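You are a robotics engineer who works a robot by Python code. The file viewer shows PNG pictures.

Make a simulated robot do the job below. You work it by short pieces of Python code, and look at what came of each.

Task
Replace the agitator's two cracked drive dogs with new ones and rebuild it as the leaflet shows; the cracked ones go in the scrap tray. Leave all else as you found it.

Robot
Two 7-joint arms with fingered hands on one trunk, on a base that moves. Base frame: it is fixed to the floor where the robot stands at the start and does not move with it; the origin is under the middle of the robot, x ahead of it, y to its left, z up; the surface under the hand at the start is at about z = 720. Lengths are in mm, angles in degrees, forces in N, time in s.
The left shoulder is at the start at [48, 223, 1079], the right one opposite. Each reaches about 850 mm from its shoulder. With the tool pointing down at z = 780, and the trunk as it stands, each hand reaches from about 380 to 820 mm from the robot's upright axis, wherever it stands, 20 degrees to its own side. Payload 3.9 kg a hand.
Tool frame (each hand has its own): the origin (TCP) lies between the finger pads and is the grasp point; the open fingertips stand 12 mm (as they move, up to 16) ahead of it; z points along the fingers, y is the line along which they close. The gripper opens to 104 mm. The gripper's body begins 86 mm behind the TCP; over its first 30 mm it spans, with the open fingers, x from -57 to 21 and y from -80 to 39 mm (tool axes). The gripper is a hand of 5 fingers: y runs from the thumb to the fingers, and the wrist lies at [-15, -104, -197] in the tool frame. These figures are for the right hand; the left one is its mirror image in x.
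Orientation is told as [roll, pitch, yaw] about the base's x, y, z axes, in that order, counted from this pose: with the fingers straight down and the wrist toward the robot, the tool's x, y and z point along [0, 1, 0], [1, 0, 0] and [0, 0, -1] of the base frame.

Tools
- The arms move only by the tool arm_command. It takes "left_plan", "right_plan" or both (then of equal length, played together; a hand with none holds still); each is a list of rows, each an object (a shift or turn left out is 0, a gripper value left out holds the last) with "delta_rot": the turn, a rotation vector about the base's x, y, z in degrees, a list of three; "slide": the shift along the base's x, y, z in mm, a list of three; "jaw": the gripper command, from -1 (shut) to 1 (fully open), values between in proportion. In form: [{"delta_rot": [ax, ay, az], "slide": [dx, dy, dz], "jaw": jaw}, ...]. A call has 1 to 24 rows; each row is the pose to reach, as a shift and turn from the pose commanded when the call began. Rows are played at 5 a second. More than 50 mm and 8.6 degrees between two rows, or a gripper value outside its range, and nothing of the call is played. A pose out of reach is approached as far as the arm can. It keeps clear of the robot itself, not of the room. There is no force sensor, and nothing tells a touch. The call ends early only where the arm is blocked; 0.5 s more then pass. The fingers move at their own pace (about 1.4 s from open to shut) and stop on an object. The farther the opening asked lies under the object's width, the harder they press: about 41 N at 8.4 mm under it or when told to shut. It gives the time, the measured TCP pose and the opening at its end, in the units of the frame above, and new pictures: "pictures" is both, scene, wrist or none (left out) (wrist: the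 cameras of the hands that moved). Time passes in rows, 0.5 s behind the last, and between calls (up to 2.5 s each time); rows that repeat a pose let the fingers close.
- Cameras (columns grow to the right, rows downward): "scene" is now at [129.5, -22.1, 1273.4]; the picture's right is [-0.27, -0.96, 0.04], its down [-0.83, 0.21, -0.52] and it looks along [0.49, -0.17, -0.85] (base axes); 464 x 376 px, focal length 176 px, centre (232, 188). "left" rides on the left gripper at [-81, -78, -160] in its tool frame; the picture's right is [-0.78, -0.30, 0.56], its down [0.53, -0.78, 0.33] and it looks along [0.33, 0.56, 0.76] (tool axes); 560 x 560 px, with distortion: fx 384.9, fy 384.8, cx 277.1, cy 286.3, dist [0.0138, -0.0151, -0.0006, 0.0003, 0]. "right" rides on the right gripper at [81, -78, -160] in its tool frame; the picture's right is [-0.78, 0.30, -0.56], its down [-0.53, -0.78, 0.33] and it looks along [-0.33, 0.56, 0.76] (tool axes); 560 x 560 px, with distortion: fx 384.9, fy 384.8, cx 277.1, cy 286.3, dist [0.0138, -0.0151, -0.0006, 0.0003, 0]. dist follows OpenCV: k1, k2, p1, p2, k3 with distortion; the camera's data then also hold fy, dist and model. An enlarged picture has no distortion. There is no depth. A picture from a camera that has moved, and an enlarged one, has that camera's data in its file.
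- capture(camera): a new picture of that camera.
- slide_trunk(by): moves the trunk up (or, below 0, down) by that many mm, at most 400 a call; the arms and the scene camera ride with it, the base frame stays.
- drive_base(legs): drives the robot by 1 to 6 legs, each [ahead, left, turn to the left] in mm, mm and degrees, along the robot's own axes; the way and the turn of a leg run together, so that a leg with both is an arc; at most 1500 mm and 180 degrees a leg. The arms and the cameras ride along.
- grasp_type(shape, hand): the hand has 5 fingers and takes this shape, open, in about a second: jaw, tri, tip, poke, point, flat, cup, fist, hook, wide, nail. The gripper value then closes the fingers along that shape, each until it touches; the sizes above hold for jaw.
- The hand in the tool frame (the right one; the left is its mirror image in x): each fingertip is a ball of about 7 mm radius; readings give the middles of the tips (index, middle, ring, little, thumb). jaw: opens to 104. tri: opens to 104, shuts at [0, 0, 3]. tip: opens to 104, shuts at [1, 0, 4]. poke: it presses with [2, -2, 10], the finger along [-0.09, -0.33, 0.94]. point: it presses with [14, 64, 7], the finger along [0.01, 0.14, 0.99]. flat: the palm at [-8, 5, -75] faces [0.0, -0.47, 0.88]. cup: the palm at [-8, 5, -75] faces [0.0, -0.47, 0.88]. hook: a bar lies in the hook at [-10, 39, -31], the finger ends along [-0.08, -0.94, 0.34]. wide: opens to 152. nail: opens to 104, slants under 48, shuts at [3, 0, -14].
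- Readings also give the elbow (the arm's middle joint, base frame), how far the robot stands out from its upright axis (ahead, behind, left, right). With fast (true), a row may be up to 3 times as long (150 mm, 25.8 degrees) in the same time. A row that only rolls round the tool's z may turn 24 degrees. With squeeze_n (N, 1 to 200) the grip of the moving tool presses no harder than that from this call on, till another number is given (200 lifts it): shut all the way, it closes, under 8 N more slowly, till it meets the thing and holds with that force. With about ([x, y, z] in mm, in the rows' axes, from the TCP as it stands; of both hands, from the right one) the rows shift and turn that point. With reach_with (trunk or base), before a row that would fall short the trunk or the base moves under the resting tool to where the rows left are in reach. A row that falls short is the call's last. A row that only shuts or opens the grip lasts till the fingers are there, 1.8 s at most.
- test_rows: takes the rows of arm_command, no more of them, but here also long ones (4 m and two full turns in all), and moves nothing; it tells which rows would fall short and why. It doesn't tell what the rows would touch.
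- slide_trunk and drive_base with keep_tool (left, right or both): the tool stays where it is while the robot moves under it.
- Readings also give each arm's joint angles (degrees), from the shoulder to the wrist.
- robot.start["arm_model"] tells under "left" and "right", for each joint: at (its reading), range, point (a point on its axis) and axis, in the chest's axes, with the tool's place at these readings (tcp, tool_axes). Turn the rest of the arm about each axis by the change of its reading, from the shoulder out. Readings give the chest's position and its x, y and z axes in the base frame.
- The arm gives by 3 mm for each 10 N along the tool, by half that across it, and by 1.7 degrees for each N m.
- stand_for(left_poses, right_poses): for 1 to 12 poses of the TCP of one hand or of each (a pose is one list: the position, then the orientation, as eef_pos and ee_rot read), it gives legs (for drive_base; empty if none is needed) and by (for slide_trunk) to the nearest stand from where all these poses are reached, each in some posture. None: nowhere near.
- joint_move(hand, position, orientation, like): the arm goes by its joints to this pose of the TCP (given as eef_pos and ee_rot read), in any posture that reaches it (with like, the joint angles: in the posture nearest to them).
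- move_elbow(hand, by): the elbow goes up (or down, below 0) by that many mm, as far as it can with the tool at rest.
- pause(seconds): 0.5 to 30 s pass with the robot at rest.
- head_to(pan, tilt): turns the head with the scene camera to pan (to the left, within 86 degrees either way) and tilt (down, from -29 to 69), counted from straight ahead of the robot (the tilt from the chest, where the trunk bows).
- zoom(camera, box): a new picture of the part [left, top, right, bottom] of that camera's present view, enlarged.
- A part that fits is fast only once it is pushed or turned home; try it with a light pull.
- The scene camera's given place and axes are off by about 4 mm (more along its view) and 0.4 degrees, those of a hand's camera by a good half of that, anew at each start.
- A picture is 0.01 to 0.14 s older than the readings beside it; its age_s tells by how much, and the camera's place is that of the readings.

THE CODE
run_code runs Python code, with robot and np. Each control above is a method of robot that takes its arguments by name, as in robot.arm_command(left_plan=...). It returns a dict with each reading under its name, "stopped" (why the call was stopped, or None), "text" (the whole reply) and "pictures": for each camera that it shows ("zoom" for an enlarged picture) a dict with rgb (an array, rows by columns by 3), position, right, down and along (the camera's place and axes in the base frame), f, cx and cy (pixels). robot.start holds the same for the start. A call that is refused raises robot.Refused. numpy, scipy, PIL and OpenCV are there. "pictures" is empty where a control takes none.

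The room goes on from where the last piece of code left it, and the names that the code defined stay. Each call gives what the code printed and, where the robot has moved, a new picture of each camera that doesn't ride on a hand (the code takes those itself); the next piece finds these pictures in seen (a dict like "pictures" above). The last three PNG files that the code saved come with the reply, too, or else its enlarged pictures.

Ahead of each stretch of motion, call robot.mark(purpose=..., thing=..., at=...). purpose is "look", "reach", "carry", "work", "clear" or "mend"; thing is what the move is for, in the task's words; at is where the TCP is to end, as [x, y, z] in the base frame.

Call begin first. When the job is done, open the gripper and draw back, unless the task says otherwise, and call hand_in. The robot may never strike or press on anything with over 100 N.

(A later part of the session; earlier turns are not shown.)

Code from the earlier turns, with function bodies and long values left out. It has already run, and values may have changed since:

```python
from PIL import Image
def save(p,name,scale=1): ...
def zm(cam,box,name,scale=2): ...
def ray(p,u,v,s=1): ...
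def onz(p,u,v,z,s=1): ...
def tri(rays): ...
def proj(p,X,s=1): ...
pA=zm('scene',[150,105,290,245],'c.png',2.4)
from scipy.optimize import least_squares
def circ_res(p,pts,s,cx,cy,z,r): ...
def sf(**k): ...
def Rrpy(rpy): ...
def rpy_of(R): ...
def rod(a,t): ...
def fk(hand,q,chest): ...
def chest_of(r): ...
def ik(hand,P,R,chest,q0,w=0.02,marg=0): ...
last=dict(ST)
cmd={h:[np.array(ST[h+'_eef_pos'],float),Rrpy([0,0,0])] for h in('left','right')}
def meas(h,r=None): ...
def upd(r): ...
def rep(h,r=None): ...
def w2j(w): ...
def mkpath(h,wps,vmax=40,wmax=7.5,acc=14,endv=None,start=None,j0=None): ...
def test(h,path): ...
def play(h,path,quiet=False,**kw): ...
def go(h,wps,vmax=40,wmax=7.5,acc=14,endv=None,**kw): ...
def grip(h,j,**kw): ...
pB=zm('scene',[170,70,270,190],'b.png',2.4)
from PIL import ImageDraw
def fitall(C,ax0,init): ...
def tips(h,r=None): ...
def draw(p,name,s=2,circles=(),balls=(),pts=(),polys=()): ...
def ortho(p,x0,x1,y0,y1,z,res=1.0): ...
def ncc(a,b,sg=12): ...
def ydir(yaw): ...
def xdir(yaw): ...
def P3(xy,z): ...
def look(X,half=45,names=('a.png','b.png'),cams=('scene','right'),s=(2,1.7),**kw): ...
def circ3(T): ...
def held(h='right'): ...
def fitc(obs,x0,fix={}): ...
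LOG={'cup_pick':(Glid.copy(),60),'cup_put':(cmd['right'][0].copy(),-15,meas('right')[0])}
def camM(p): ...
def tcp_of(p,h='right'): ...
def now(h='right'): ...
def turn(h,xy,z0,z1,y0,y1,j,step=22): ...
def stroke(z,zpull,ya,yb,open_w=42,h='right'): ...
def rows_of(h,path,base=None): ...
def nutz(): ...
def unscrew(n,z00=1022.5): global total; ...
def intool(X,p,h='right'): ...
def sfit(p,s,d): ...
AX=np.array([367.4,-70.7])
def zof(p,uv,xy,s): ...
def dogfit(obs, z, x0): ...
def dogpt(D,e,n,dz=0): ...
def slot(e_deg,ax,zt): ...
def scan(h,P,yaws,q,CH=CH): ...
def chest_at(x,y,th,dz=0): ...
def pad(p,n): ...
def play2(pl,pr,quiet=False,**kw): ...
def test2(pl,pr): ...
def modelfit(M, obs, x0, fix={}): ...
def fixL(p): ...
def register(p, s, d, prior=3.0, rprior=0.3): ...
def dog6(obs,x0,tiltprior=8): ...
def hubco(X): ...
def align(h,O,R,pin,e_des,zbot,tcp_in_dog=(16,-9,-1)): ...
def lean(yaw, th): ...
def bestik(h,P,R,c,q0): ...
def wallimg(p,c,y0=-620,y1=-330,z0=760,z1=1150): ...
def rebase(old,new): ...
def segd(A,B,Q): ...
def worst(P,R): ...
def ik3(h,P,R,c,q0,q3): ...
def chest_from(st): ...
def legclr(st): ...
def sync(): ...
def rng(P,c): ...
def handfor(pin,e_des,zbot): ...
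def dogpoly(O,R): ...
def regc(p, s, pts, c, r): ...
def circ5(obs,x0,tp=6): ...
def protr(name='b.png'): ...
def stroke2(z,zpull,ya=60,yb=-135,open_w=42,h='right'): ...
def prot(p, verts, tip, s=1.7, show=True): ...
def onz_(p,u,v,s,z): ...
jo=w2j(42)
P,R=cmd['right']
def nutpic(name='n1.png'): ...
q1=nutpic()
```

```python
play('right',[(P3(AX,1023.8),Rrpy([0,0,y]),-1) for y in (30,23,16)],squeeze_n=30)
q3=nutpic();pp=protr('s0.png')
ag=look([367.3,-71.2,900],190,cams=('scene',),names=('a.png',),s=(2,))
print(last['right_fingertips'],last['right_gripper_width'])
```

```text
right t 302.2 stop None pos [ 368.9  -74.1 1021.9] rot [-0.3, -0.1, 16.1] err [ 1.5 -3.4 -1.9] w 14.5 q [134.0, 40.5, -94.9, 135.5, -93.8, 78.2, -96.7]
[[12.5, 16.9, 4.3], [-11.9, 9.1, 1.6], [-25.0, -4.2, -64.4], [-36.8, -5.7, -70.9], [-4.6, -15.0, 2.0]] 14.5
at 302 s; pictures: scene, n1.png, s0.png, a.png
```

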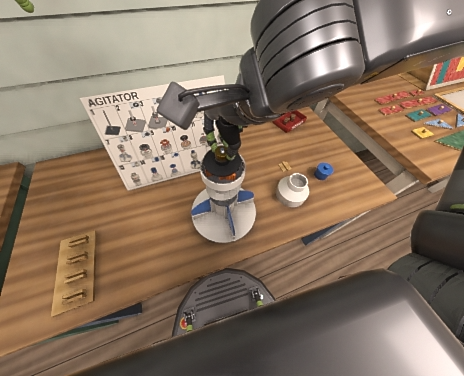

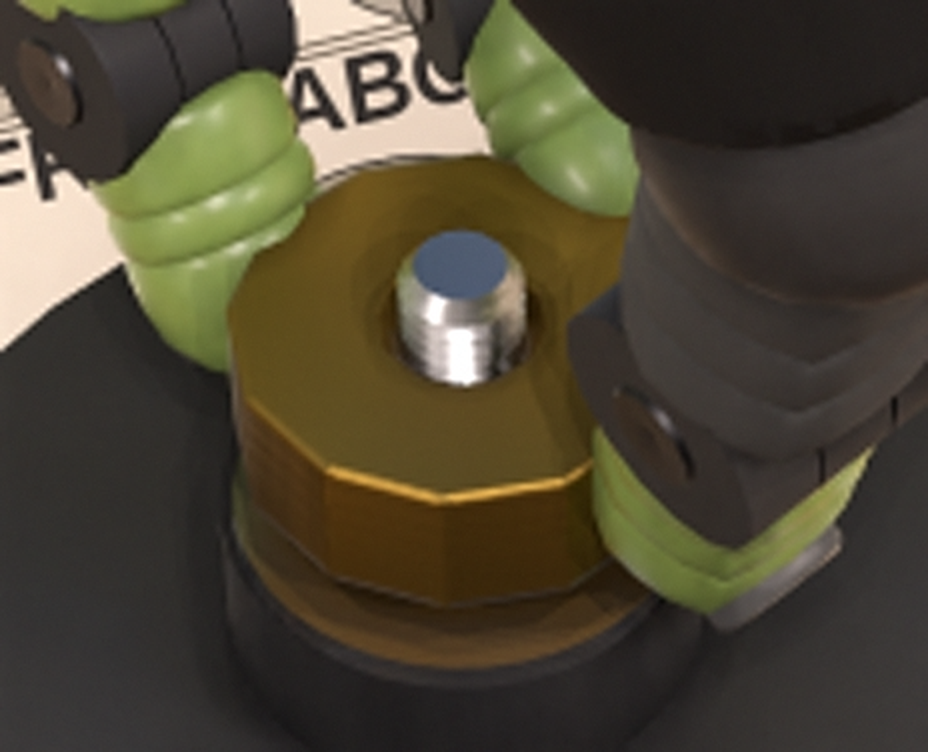

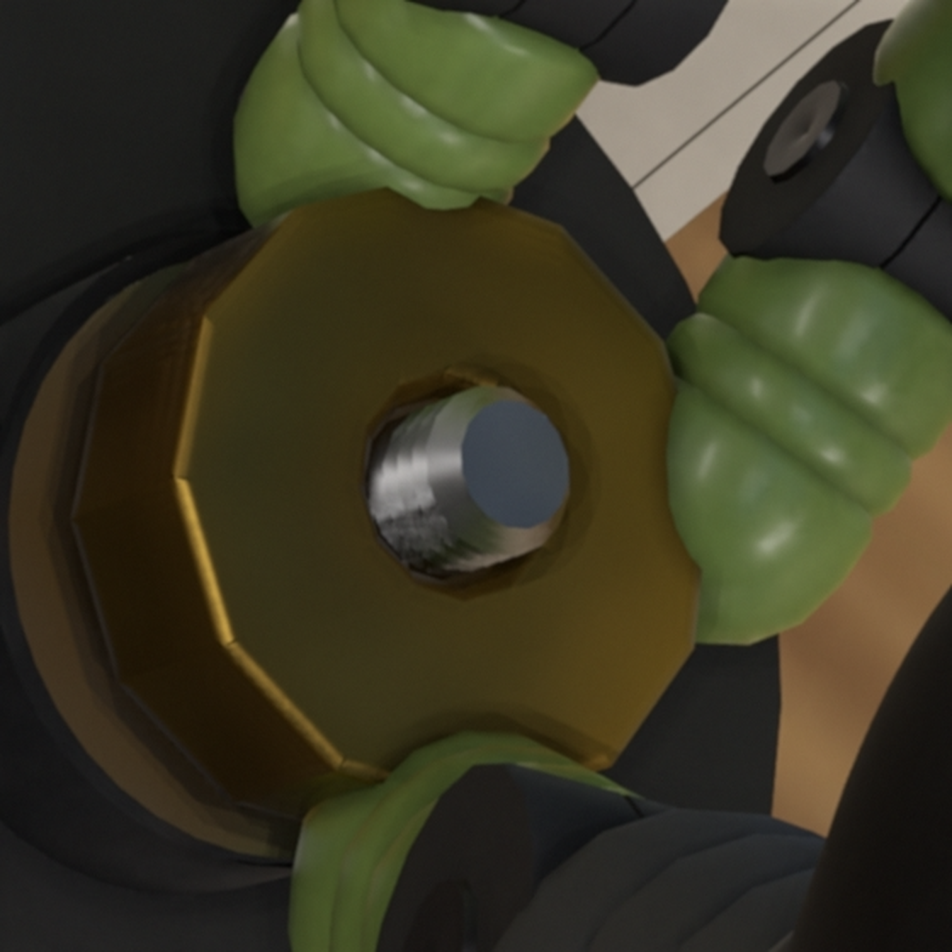

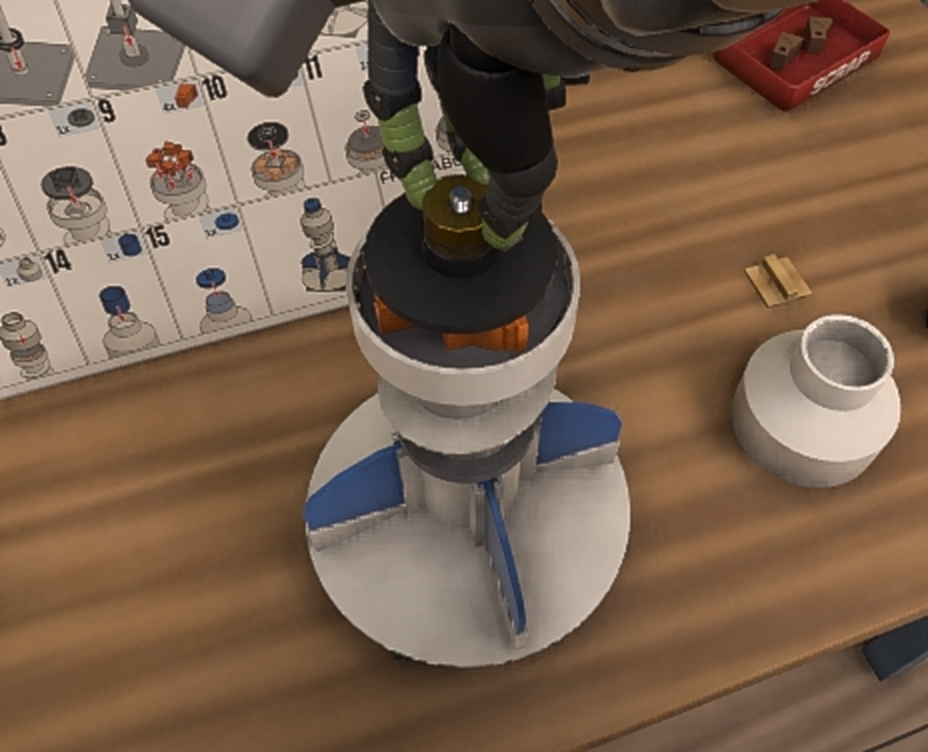

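```python
prot(pp,[(562,229),(665,345),(695,640),(608,766),(343,765),(231,643),(180,478),(207,320)],(515,464))
robot.mark(purpose='work',thing='brass nut: snug it',at=[367.4,-70.7,1023])
A2=np.array([367.0,-69.8])
play('right',[(P3(AX,1023.8),Rrpy([0,0,16]),w2j(38)),(P3(A2,1023.4),Rrpy([0,0,14]),w2j(38)),(P3(A2,1023.4),Rrpy([0,0,14]),-1)]+[(P3(A2,1023.4),Rrpy([0,0,y]),-1) for y in (13,10,3,-4,-11,-18,-24)],squeeze_n=30)
pp2=protr('s0.png')
ag=look([367.3,-71.2,900],190,cams=('scene',),names=('a.png',),s=(2,))
print(last['right_fingertips'],last['right_gripper_width'])
```

```text
r 14.54 protrusion 4.79 [0.01, 0.01] phase 13.1
right t 306.6 stop None pos [ 368.3  -66.7 1021.6] rot [0.2, 0.1, -23.4] err [ 1.3  3.1 -1.8] w 16.2 q [139.9, 24.1, -99.9, 128.5, -84.6, 94.3, -56.0]
[[8.9, 13.3, 3.9], [-11.1, 16.8, 4.1], [-25.0, -4.2, -64.4], [-37.4, -5.4, -71.1], [-4.9, -18.0, 2.2]] 16.2
at 307 s; pictures: scene, s0.png, a.png
```

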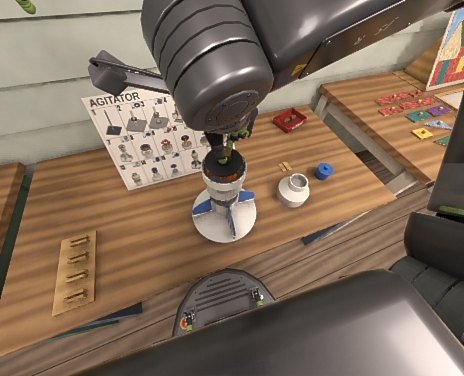

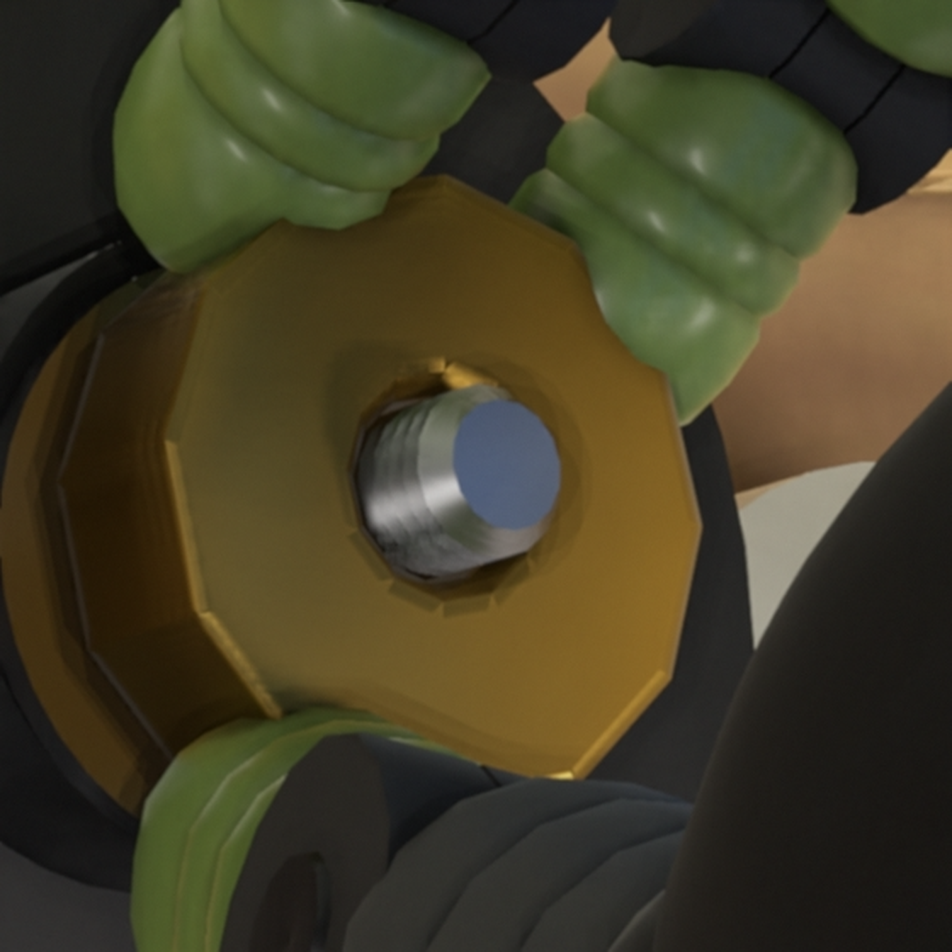

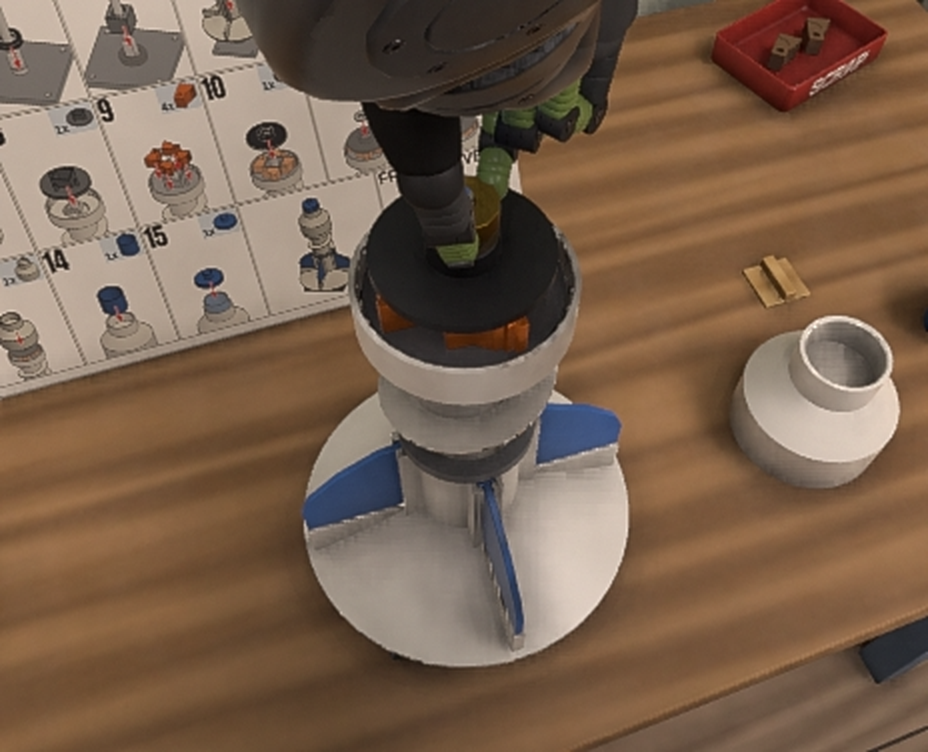

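```python
prot(pp2,[(443,176),(576,245),(667,376),(699,524),(667,677),(575,776),(205,612),(170,443),(203,292)],(507,465))
hs=look([384,-325,780],75,cams=('scene',),names=('a.png',),s=(2,),circles=[(384,-325,812,29.5),(384,-325,722,53.5)])
print(LOG)
```

```text
r 14.61 protrusion 4.98 [0.1, 0.1] phase -3.1
{'cup_pick': (array([ 366.7,  -71.9, 1095.9]), 60), 'cup_put': (array([ 441. , -480. ,  773.6]), -15), 'h_pick': (array([ 367.4,  -70.6, 1055.1]), 60), 'h_put': (array([ 385. , -325. ,  799.5]), 0), 'nut_put': (array([ 580. , -290. ,  732.3]), -10), 'c_pick': (array([ 366.4,  -70.9, 1011. ]), 60), 'c_put': (array([ 386.7, -324.2,  816.6]), 0)}
at 307 s; pictures: a.png
```

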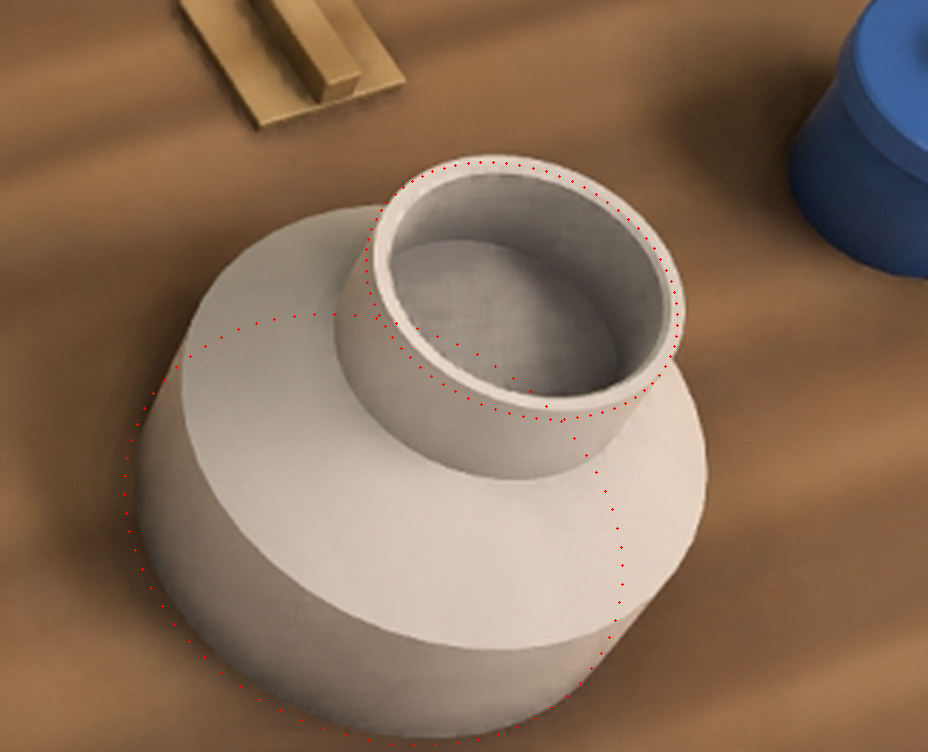

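```python
robot.mark(purpose='clear',thing='brass nut',at=[367,-70,1060])
P,R=cmd['right']
play('right',[(P.copy(),R,w2j(44))],quiet=True)
robot.mark(purpose='reach',thing='housing',at=[385,-326,800])
pth=mkpath('right',[([367,-72,1058],[0,0,-22],w2j(48)),([372,-150,1062],[0,0,-14],w2j(60)),([382,-290,960],[0,0,-3],w2j(76)),([385,-326,850],[0,0,0],w2j(80))],vmax=45)
t=test('right',pth[:24])['text']
play('right',pth)
q4=nutpic('n1.png')
hs=look([385,-326,800],55,circles=[(385,-326,812,29.5)])
```

```text
every row is in reach
right fingertips at the last pose, as now bent (base frame): [[414.0, -317.0, 845.0], [414.0, -335.0, 845.0], [379.0, -350.0, 905.0], [377.0, -362.0, 912.0], [355.0, -325.0, 846.0]]
right t 311.4 stop None pos [ 384.4 -324.8  847.9] rot [0.1, 0.1, 0.0] err [-0.6  1.2 -2.1] w 79.2 q [113.3, 93.2, -114.8, 139.8, -127.8, 62.3, -122.4]
at 311 s; pictures: scene, n1.png, a.png, b.png
```

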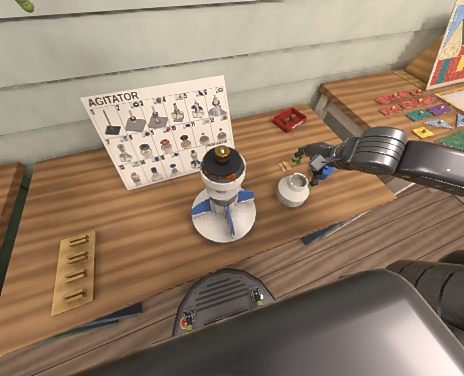

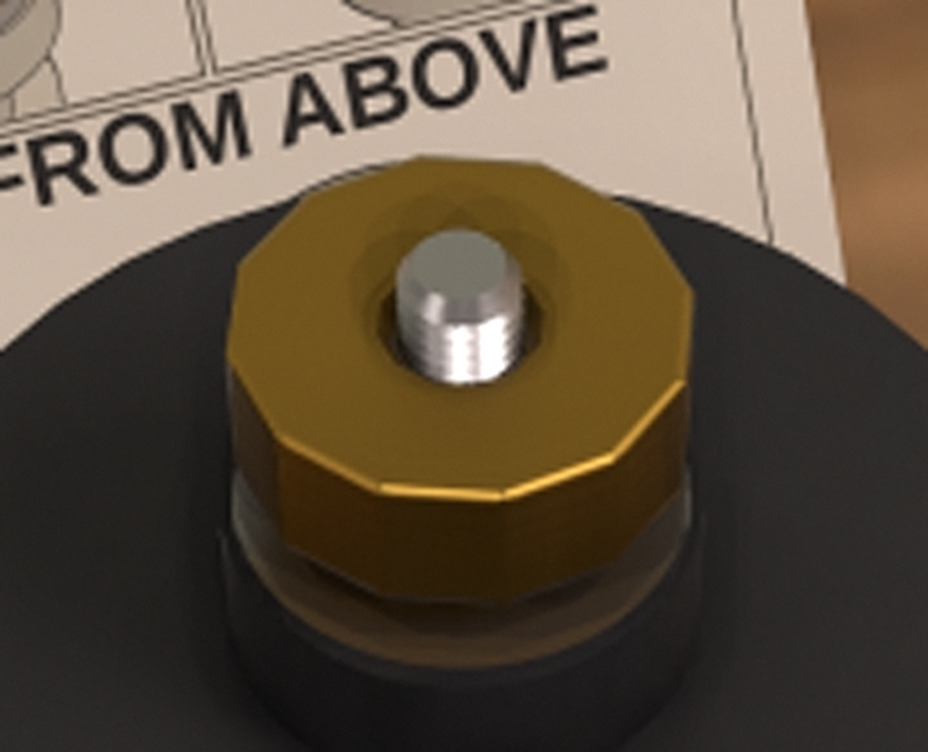

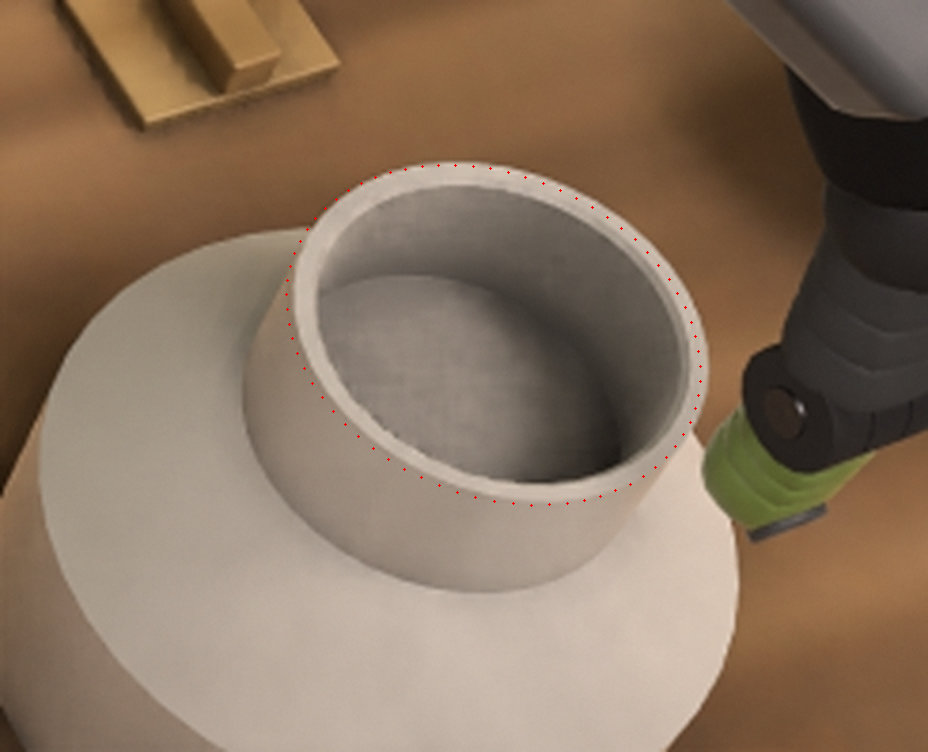

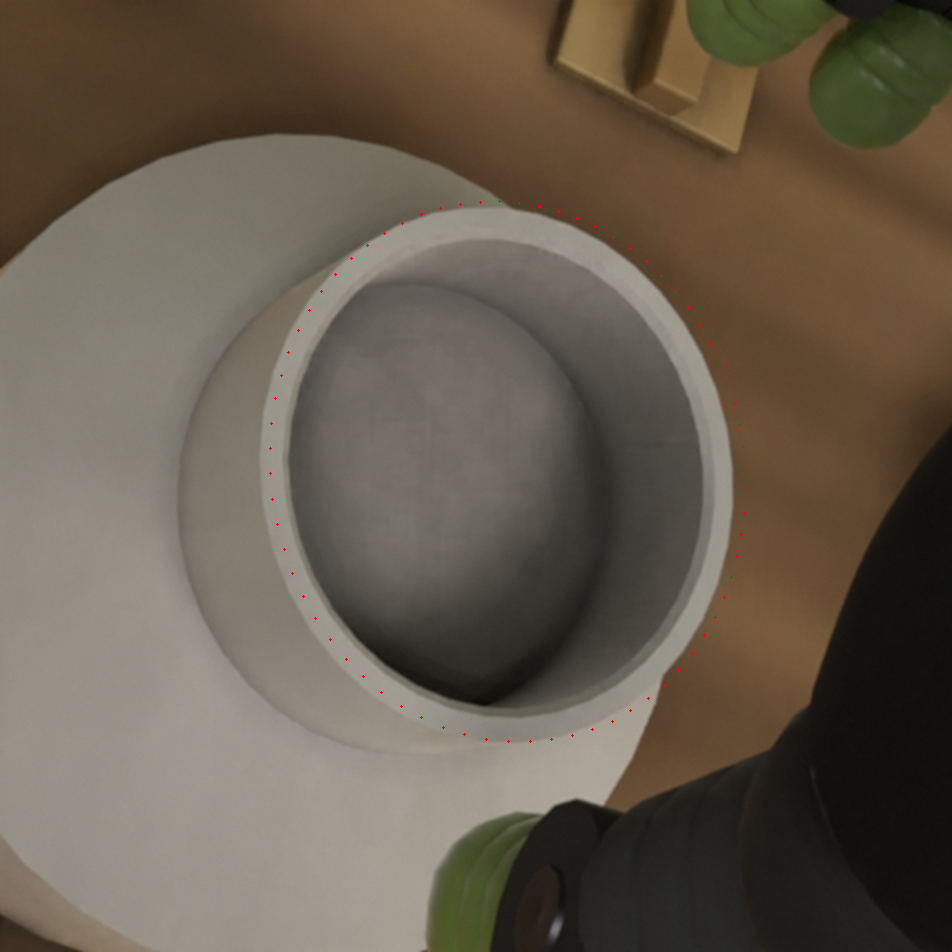

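```python
prot(q4,[(421,158),(541,165),(639,213),(691,294),(683,383),(615,459),(502,495),(381,489),(278,437),(229,355),(240,268),(310,196)],(460,263),s=2)
pts=[(262,440),(290,335),(365,246),(480,207),(600,243),(690,335),(733,500),(700,632),(610,715),(520,742),(400,708),(300,598)]
c=fitc([(hs[1],1.7,pts)],[385,-326,812,29.5],fix={'r':29.5})
c=fitc([(hs[1],1.7,pts)],[385,-326,812,29.5],fix={'z':812})
print(tcp_of(robot.capture(camera='right')['pictures']['right'],'right')[0])
```

```text
r 14.65 protrusion 5.27 [0.01, 0.01] phase -2.1
[ 385.5 -326.4  808.6   29.5] rms 0.23
[ 384.1 -325.1  812.    29. ] rms 0.22
[ 385.4 -326.3  846.7]
at 311 s; pictures: none, as the robot has not moved
```

```python
robot.mark(purpose='reach',thing='housing',at=[385,-325.3,800.5])
pth=mkpath('right',[([385,-325.3,800.5],[0,0,0],w2j(74))],vmax=25,acc=10)
pth+=[(pth[-1][0],pth[-1][1],-1)]
play('right',pth,squeeze_n=20)
print(last['right_fingertips'])
robot.mark(purpose='carry',thing='housing onto the agitator',at=[367.4,-71,1055])
P=cmd['right'][0].copy();R=cmd['right'][1]
pth=[(P+[0,0,0.3],R,-1),(P+[0,0,1.5],R,-1),(P+[0,0,5],R,-1)]
pth+=mkpath('right',[([385,-322,900],[0,0,5],-1),([380,-250,1095],[0,0,30],-1),([372,-150,1142],[0,0,50],-1),([367.4,-71,1140],[0,0,60],-1)],vmax=40,acc=10,start=[P+[0,0,5],R],j0=-1)
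print(len(pth));t=test('right',pth[::2])['text']
if 'every row' in t and last['right_gripper_width']>40:
    play('right',pth)
    hs=look([367.3,-71.2,1040],110)
```

```text
right t 315.1 stop None pos [ 386.6 -324.8  799.9] rot [0.1, 0.1, 0.0] err [ 1.6  0.5 -0.6] w 47.4 q [106.2, 90.4, -119.7, 137.4, -139.5, 55.8, -115.2]
[[9.6, 30.3, 2.9], [-8.2, 31.2, 3.5], [-24.8, -7.7, -62.7], [-36.8, -5.8, -69.3], [-0.3, -34.7, 3.0]]
20
every row is in reach
right fingertips at the last pose, as now bent (base frame): [[376.0, -46.0, 1135.0], [391.0, -54.0, 1135.0], [386.0, -95.0, 1202.0], [396.0, -100.0, 1209.0], [350.0, -106.0, 1137.0]]
right t 320.2 stop None pos [ 367.5  -69.5 1139.4] rot [0.2, -0.1, 59.8] err [ 0.1  1.5 -0.6] w 45.9 q [135.5, 46.2, -84.7, 114.2, -61.4, 71.7, -162.7]
at 320 s; pictures: scene, a.png, b.png
```

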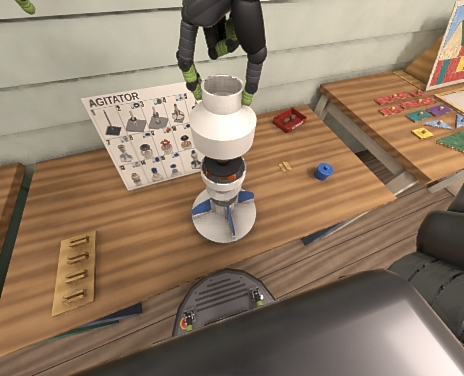

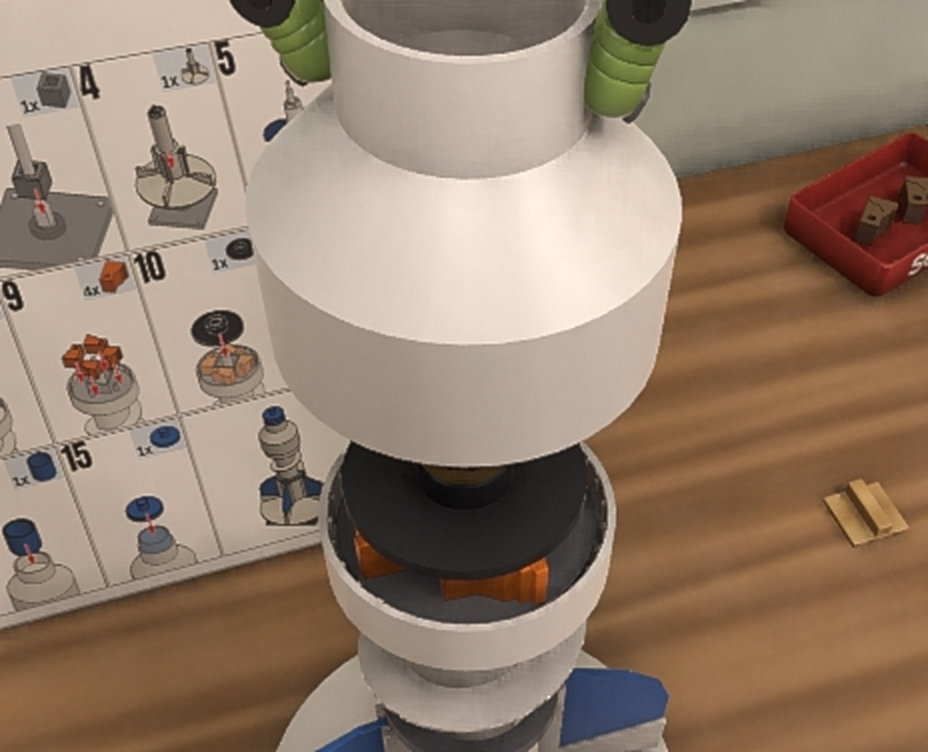

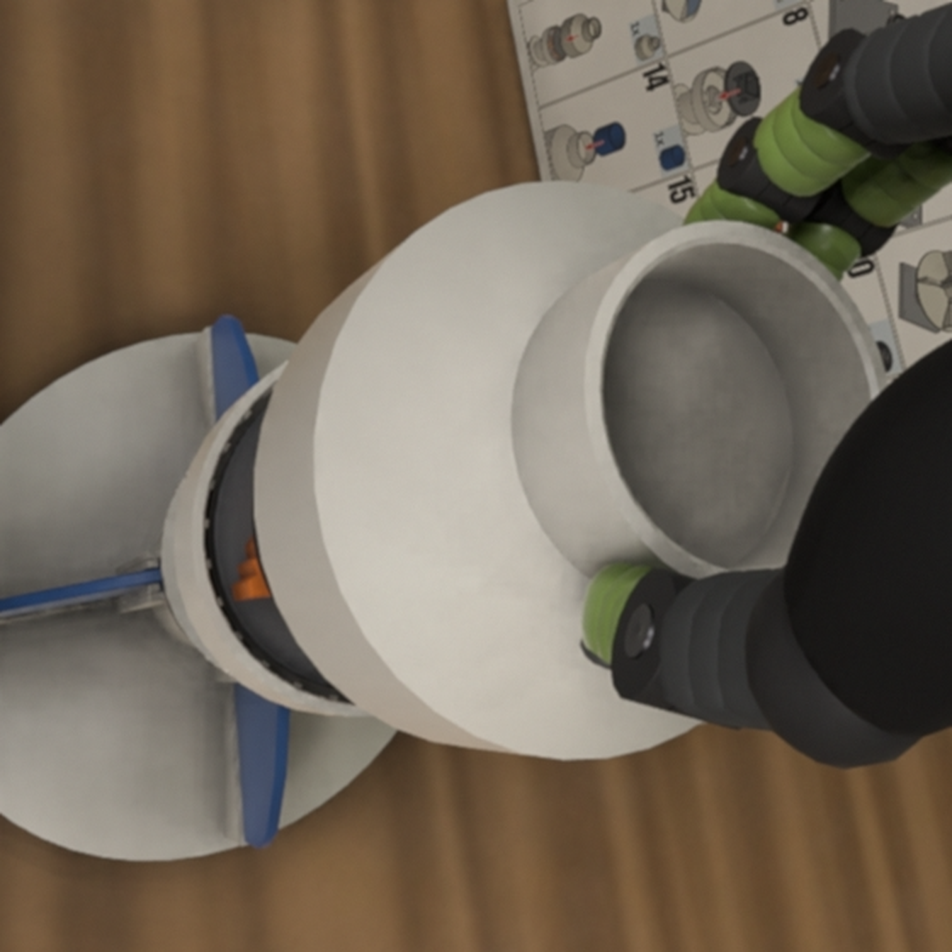

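```python
a,b=hs
sh=circ5([(a,2,[(247,210),(262,157),(272,277),(340,325),(450,344),(560,328),(650,275),(682,210),(665,157)]),(b,1.7,[(560,181),(470,195),(385,260),(335,350),(314,460),(330,570),(385,675),(470,738),(570,760),(670,740)])],[367,-71,1098,53.5])
bt=circ5([(a,2,[(275,355),(310,415),(380,455),(465,466),(560,448),(630,400),(655,342)]),(b,1.7,[(278,385),(255,470),(262,570),(300,650),(350,700)])],[367,-71,1060,53.5])
nk=circ5([(a,2,[(340,22),(390,52),(460,64),(530,54),(590,22)]),(b,1.7,[(720,222),(650,240),(605,300),(586,390),(605,490),(660,558),(810,257),(865,325)])],[367,-71,1150,29.5])
rg=fitc([(a,2,[(323,525),(335,575),(380,612),(465,631),(545,615),(600,570),(615,515),(600,465),(335,468)])],[367.3,-71.2,981,50.5],fix={'z':981})
```

```text
circle [ 368.9  -73.  1099.    54.5] tilt x,y [-0.5  2.7] rms 1.02
circle [ 366.2  -72.  1057.5   53. ] tilt x,y [-0.1  5.5] rms 0.83
circle [ 368.   -75.3 1151.8   30.4] tilt x,y [-4.9  2. ] rms 0.53
[365.1 -71.4 981.   49.4] rms 0.63
at 320 s; pictures: none, as the robot has not moved
```

```python
go('right',[([367.4,-70.5,1076],[0,0,60],-1)],vmax=25,acc=10)
hs=look([367.3,-71.2,1010],75)
```

```text
right t 321.7 stop None pos [ 365.4  -71.  1073.1] rot [0.2, -0.2, 59.8] err [-2.  -0.5 -2.9] w 45.9 q [130.0, 49.6, -88.5, 123.6, -69.4, 64.6, -159.4]
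at 322 s; pictures: scene, a.png, b.png
```

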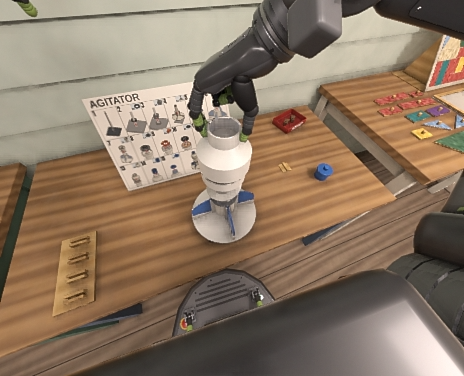

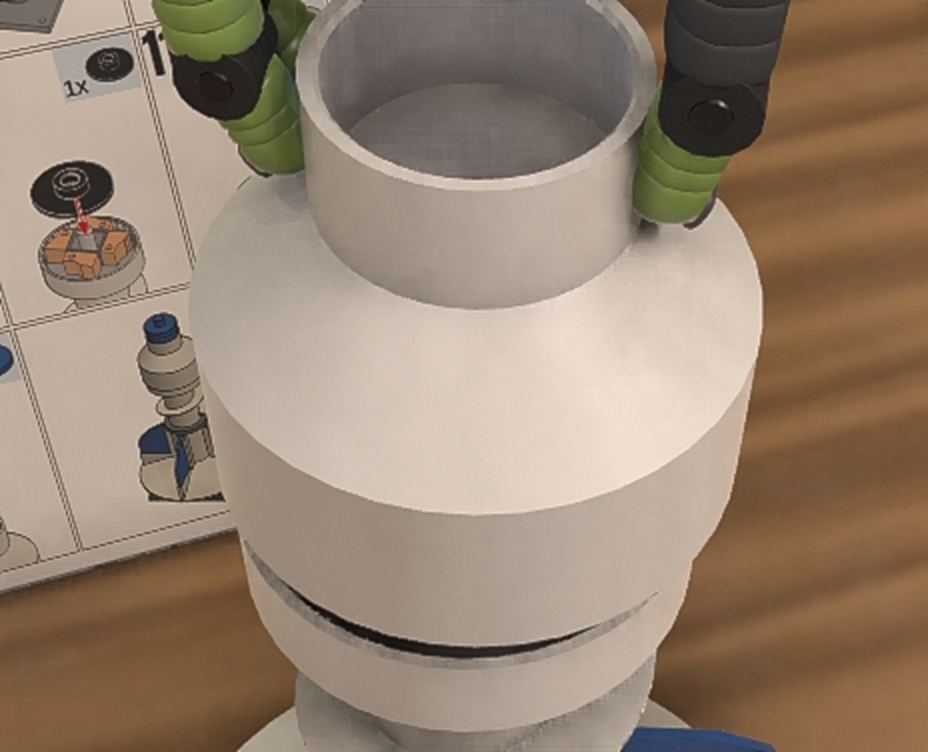

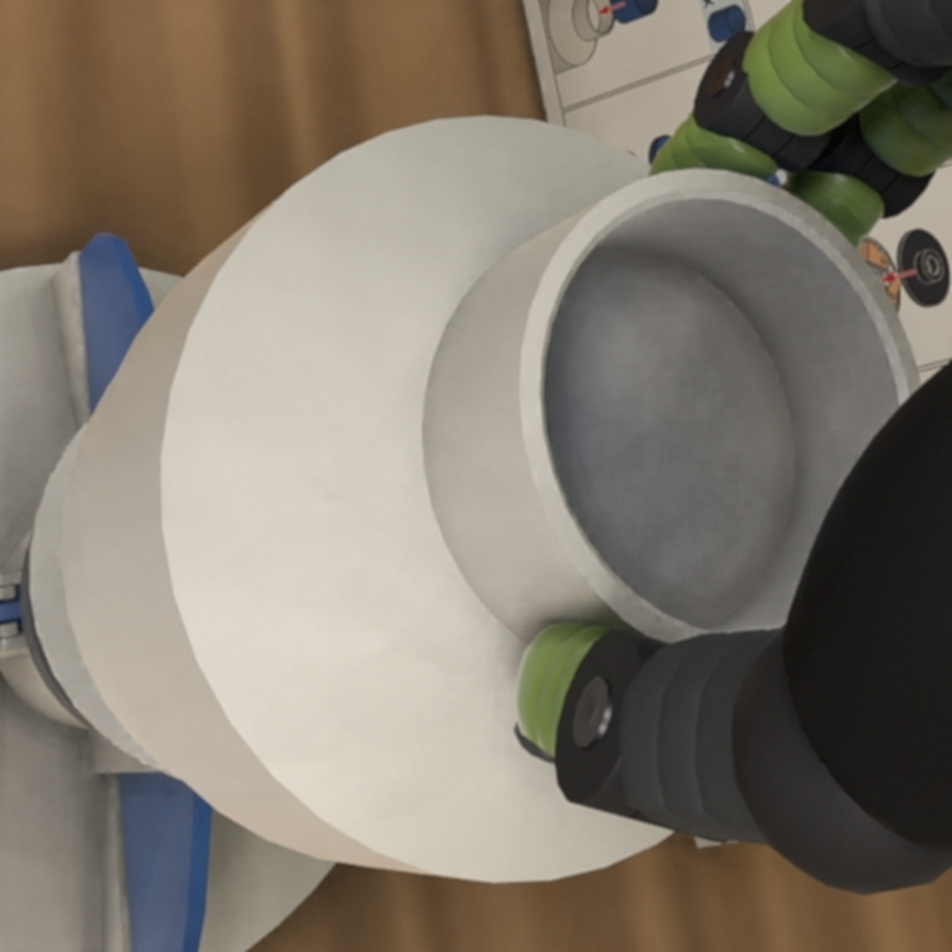

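```python
from scipy.ndimage import map_coordinates,gaussian_filter
def snap(p,s,pts,w=3.0,dens=4):
    # pts: ordered points along a smooth edge in the s-times picture -> subpixel edge points
    im=gaussian_filter(p['rgb'].astype(float),(0.7,0.7,0));P=(np.array(pts,float)+0.5)/s-0.5
    from scipy.interpolate import CubicSpline
    t=np.r_[0,np.cumsum(np.linalg.norm(np.diff(P,axis=0),axis=1))];cs=CubicSpline(t,P)
    tt=np.linspace(0,t[-1],len(P)*dens);out=[]
    for x in tt:
        c=cs(x);d=cs(x,1);d/=np.linalg.norm(d);n=np.array([-d[1],d[0]]);o=np.arange(-w,w+.01,.1)
        prof=0
        for k in (-2,-1,0,1,2):
            Q=c+k*d+np.outer(o,n);prof=prof+np.stack([map_coordinates(im[...,j],[Q[:,1],Q[:,0]],order=3,mode='nearest',prefilter=False) for j in range(3)],1)
        g=np.linalg.norm(np.gradient(prof,axis=0),axis=1);i=np.argmax(g)
        if 1<i<len(o)-2: out.append((c+o[i]*n+0.5)*s-0.5)
    return [tuple(q) for q in out]
def show(p,s,sets,name):
    im=Image.fromarray(p['rgb'].astype(np.uint8));im=im.resize((int(im.width*s),int(im.height*s)),Image.LANCZOS);d=ImageDraw.Draw(im)
    for S in sets:
        for u,v in S: d.ellipse([u-1,v-1,u+1,v+1],fill=(255,0,0))
    im.save(name)
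a,b=hs
E={}
E['sh']=snap(a,2,[(215,222),(194,270),(190,315),(206,380),(250,440),(330,490),(400,509),(480,515),(570,503),(650,470),(720,415),(753,360),(762,305),(752,250),(728,205)],w=2.5)
E['bt']=snap(a,2,[(250,547),(290,585),(350,620),(410,640),(480,646),(540,640),(600,623)],w=2.5)
E['nk']=snap(a,2,[(322,12),(301,45),(297,80),(312,120),(350,158),(410,183),(480,191),(550,181),(610,150),(645,110),(657,70),(648,30),(632,8)],w=2)
E['nb']=snap(a,2,[(318,230),(350,268),(410,300),(480,310),(550,301),(600,275),(628,245)],w=2.5)
E['rt']=snap(a,2,[(262,575),(300,617),(350,648),(410,665),(470,670),(540,664),(600,640),(645,607)],w=2)
E['rb']=snap(a,2,[(252,600),(285,660),(340,703),(400,724),(470,731),(540,722),(610,692),(660,643),(685,600)],w=2.5)
show(a,2,E.values(),'a.png')
Image.fromarray(pA['rgb']).resize((1392,1128),Image.LANCZOS).save('b.png')
Image.fromarray(pB['rgb']).resize((928,752),Image.LANCZOS).save('c.png')
```

```text
at 322 s; pictures: a.png, b.png, c.png
```

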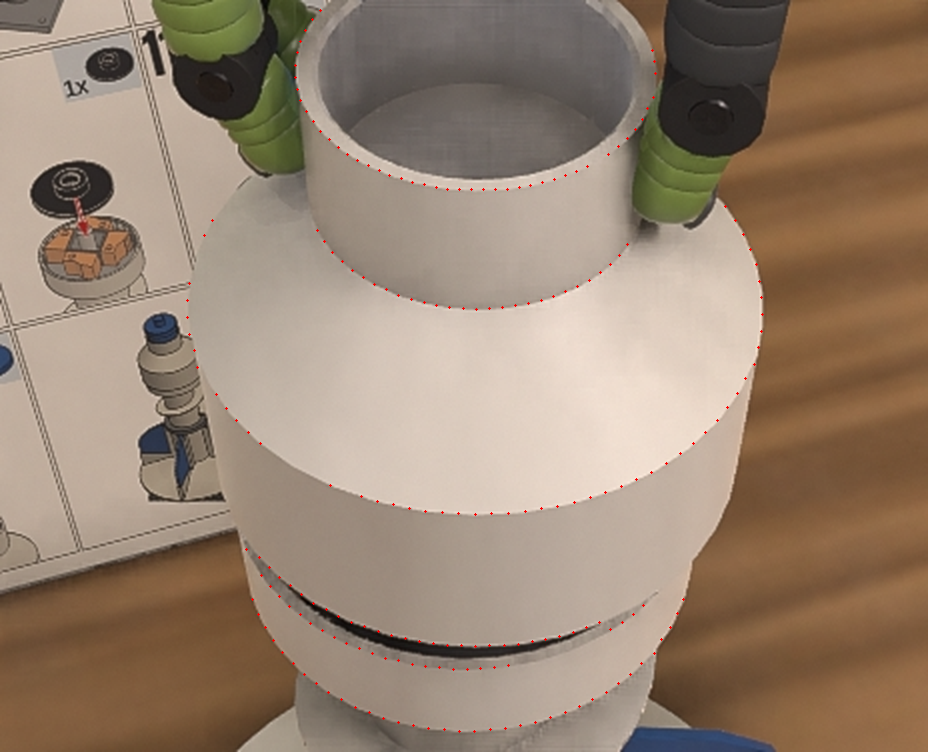

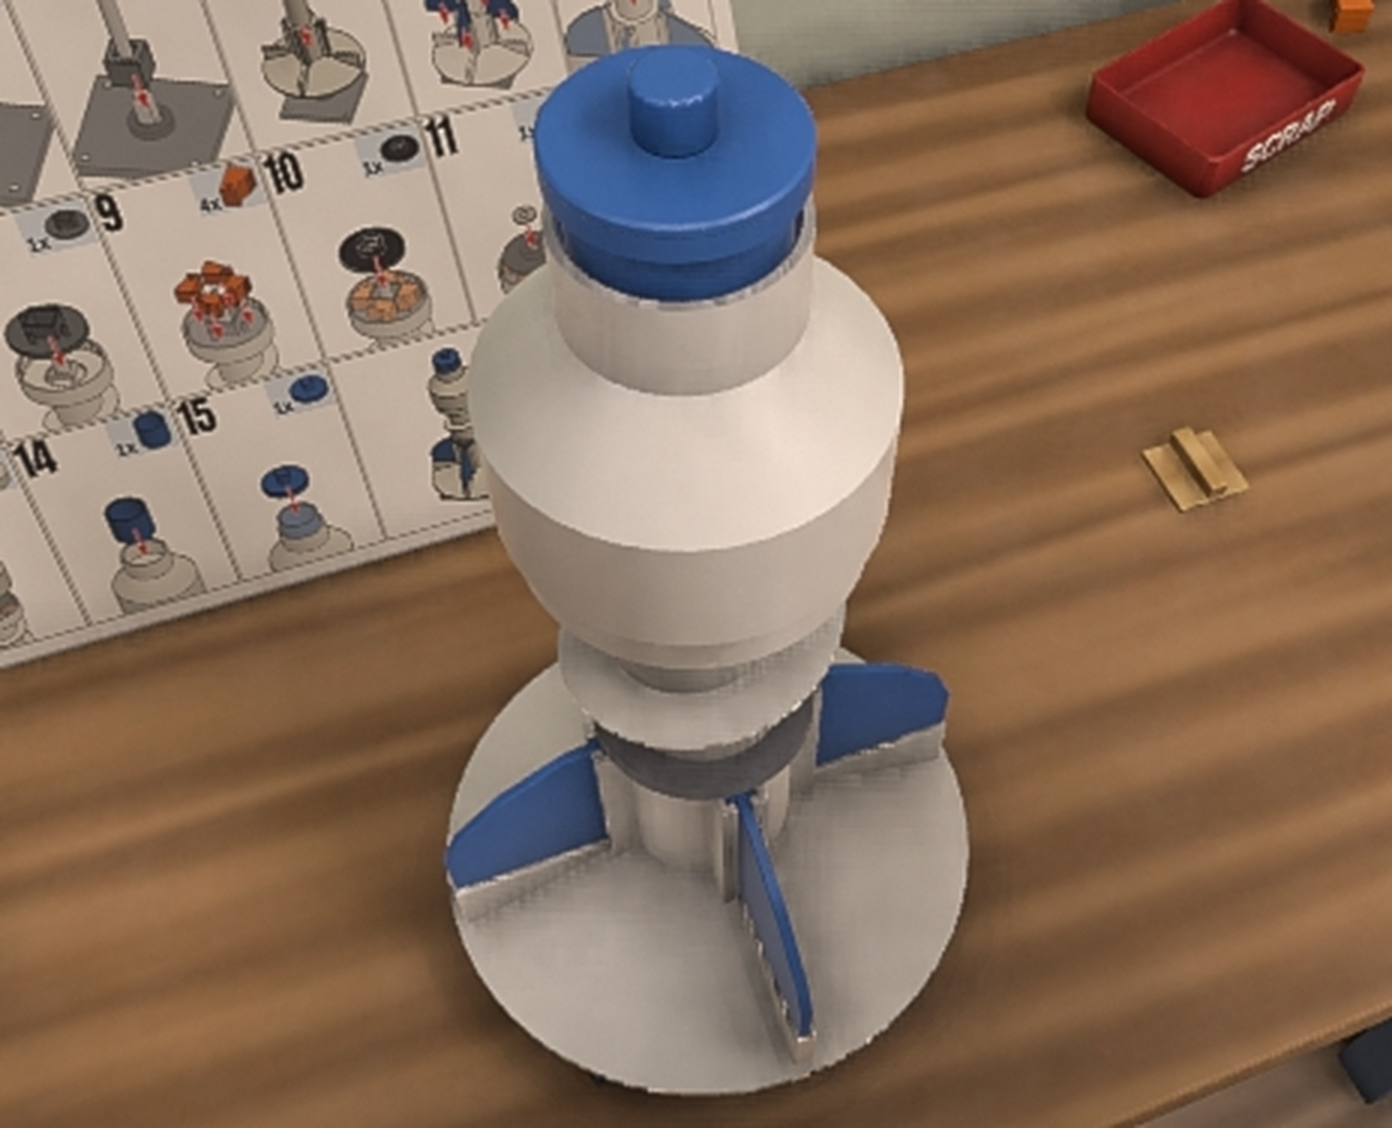

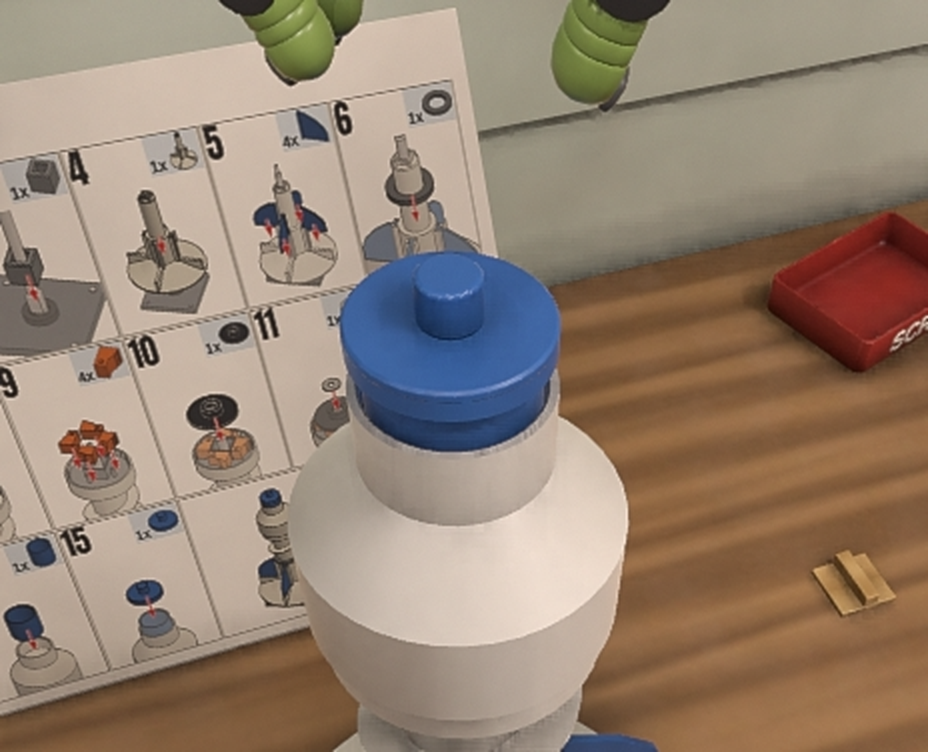

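```python
EA={'sh':snap(pA,3,[(500,297),(472,345),(468,390),(485,450),(540,505),(610,540),(690,551),(770,537),(845,498),(890,445),(904,380),(890,330),(850,283)],w=2),
'nb':snap(pA,3,[(565,335),(600,372),(680,396),(760,378),(800,335)],w=2),
'nk':snap(pA,3,[(552,250),(575,279),(620,301),(680,309),(740,299),(790,268),(810,235)],w=1.3),
'bt':snap(pA,3,[(520,552),(570,607),(630,637),(700,645),(770,630),(835,587),(875,535)],w=2),
'rb':snap(pA,3,[(600,642),(650,665),(700,670),(750,662),(800,637)],w=1.6),
'fl':snap(pA,3,[(559,650),(570,692),(620,733),(700,749),(770,732),(820,690),(840,640)],w=2)}
EB={'sh':snap(pB,2,[(320,450),(294,490),(289,525),(305,570),(350,615),(410,640),(460,646),(520,637),(580,605),(618,560),(628,515),(617,475),(590,442)],w=2),
'nb':snap(pB,2,[(360,478),(390,508),(455,526),(520,511),(550,478)],w=2),
'bt':snap(pB,2,[(325,655),(370,700),(420,717),(470,720),(520,710),(570,680),(600,640)],w=2),
'rb':snap(pB,2,[(400,727),(440,737),(480,738),(520,729)],w=1.5)}
show(pA,3,EA.values(),'b.png');show(pB,2,EB.values(),'c.png')
def cres(p,s,pts,C,n,r):
    out=[]
    for u,v in pts:
        o,d=ray(p,u,v,s);X=o+d*((C-o)@n)/(d@n);out.append(np.linalg.norm(X-C)-r)
    return np.array(out)
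Z=np.array([0,0,1.])
def axfit(p,s,EE,init):
    ks=list(EE)
    def f(q): return np.concatenate([cres(p,s,EE[k],np.array([367.3,q[0],q[1+2*i]]),Z,q[2+2*i]) for i,k in enumerate(ks)])
    r=least_squares(f,np.r_[-71.2,np.ravel([init[k] for k in ks])],loss='soft_l1',f_scale=0.2)
    print('y',round(r.x[0],2),{k:(round(r.x[1+2*i],2),round(r.x[2+2*i],2)) for i,k in enumerate(ks)},'rms',round(np.sqrt(np.mean(r.fun**2)),2));return r.x
init={'sh':(1014,53.5),'nb':(1040,29.5),'nk':(1065,29.5),'bt':(976,53.5),'rb':(962,50),'rt':(981,50),'fl':(915,47)}
axfit(pA,3,EA,init);axfit(pB,2,EB,init)
axfit(a,2,{k:E[k] for k in('rt','rb')},init)
axfit(a,2,{k:E[k] for k in('sh','nb','nk','bt')},{k:(v[0]+18,v[1]) for k,v in init.items()})
```

```text
y -70.64 {'sh': (np.float64(1014.45), np.float64(53.39)), 'nb': (np.float64(1038.86), np.float64(29.38)), 'nk': (np.float64(1064.18), np.float64(29.24)), 'bt': (np.float64(972.54), np.float64(52.06)), 'rb': (np.float64(958.05), np.float64(50.24)), 'fl': (np.float64(903.49), np.float64(44.83))} rms 0.46
y -70.73 {'sh': (np.float64(1014.36), np.float64(53.34)), 'nb': (np.float64(1038.85), np.float64(29.42)), 'bt': (np.float64(974.41), np.float64(53.32)), 'rb': (np.float64(957.85), np.float64(50.14))} rms 0.29
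y -71.68 {'rt': (np.float64(979.92), np.float64(50.19)), 'rb': (np.float64(955.69), np.float64(50.16))} rms 0.11
y -74.02 {'sh': (np.float64(1034.06), np.float64(53.82)), 'nb': (np.float64(1059.29), np.float64(29.87)), 'nk': (np.float64(1084.98), np.float64(29.58)), 'bt': (np.float64(993.97), np.float64(54.58))} rms 0.17
at 322 s; pictures: b.png, c.png
```

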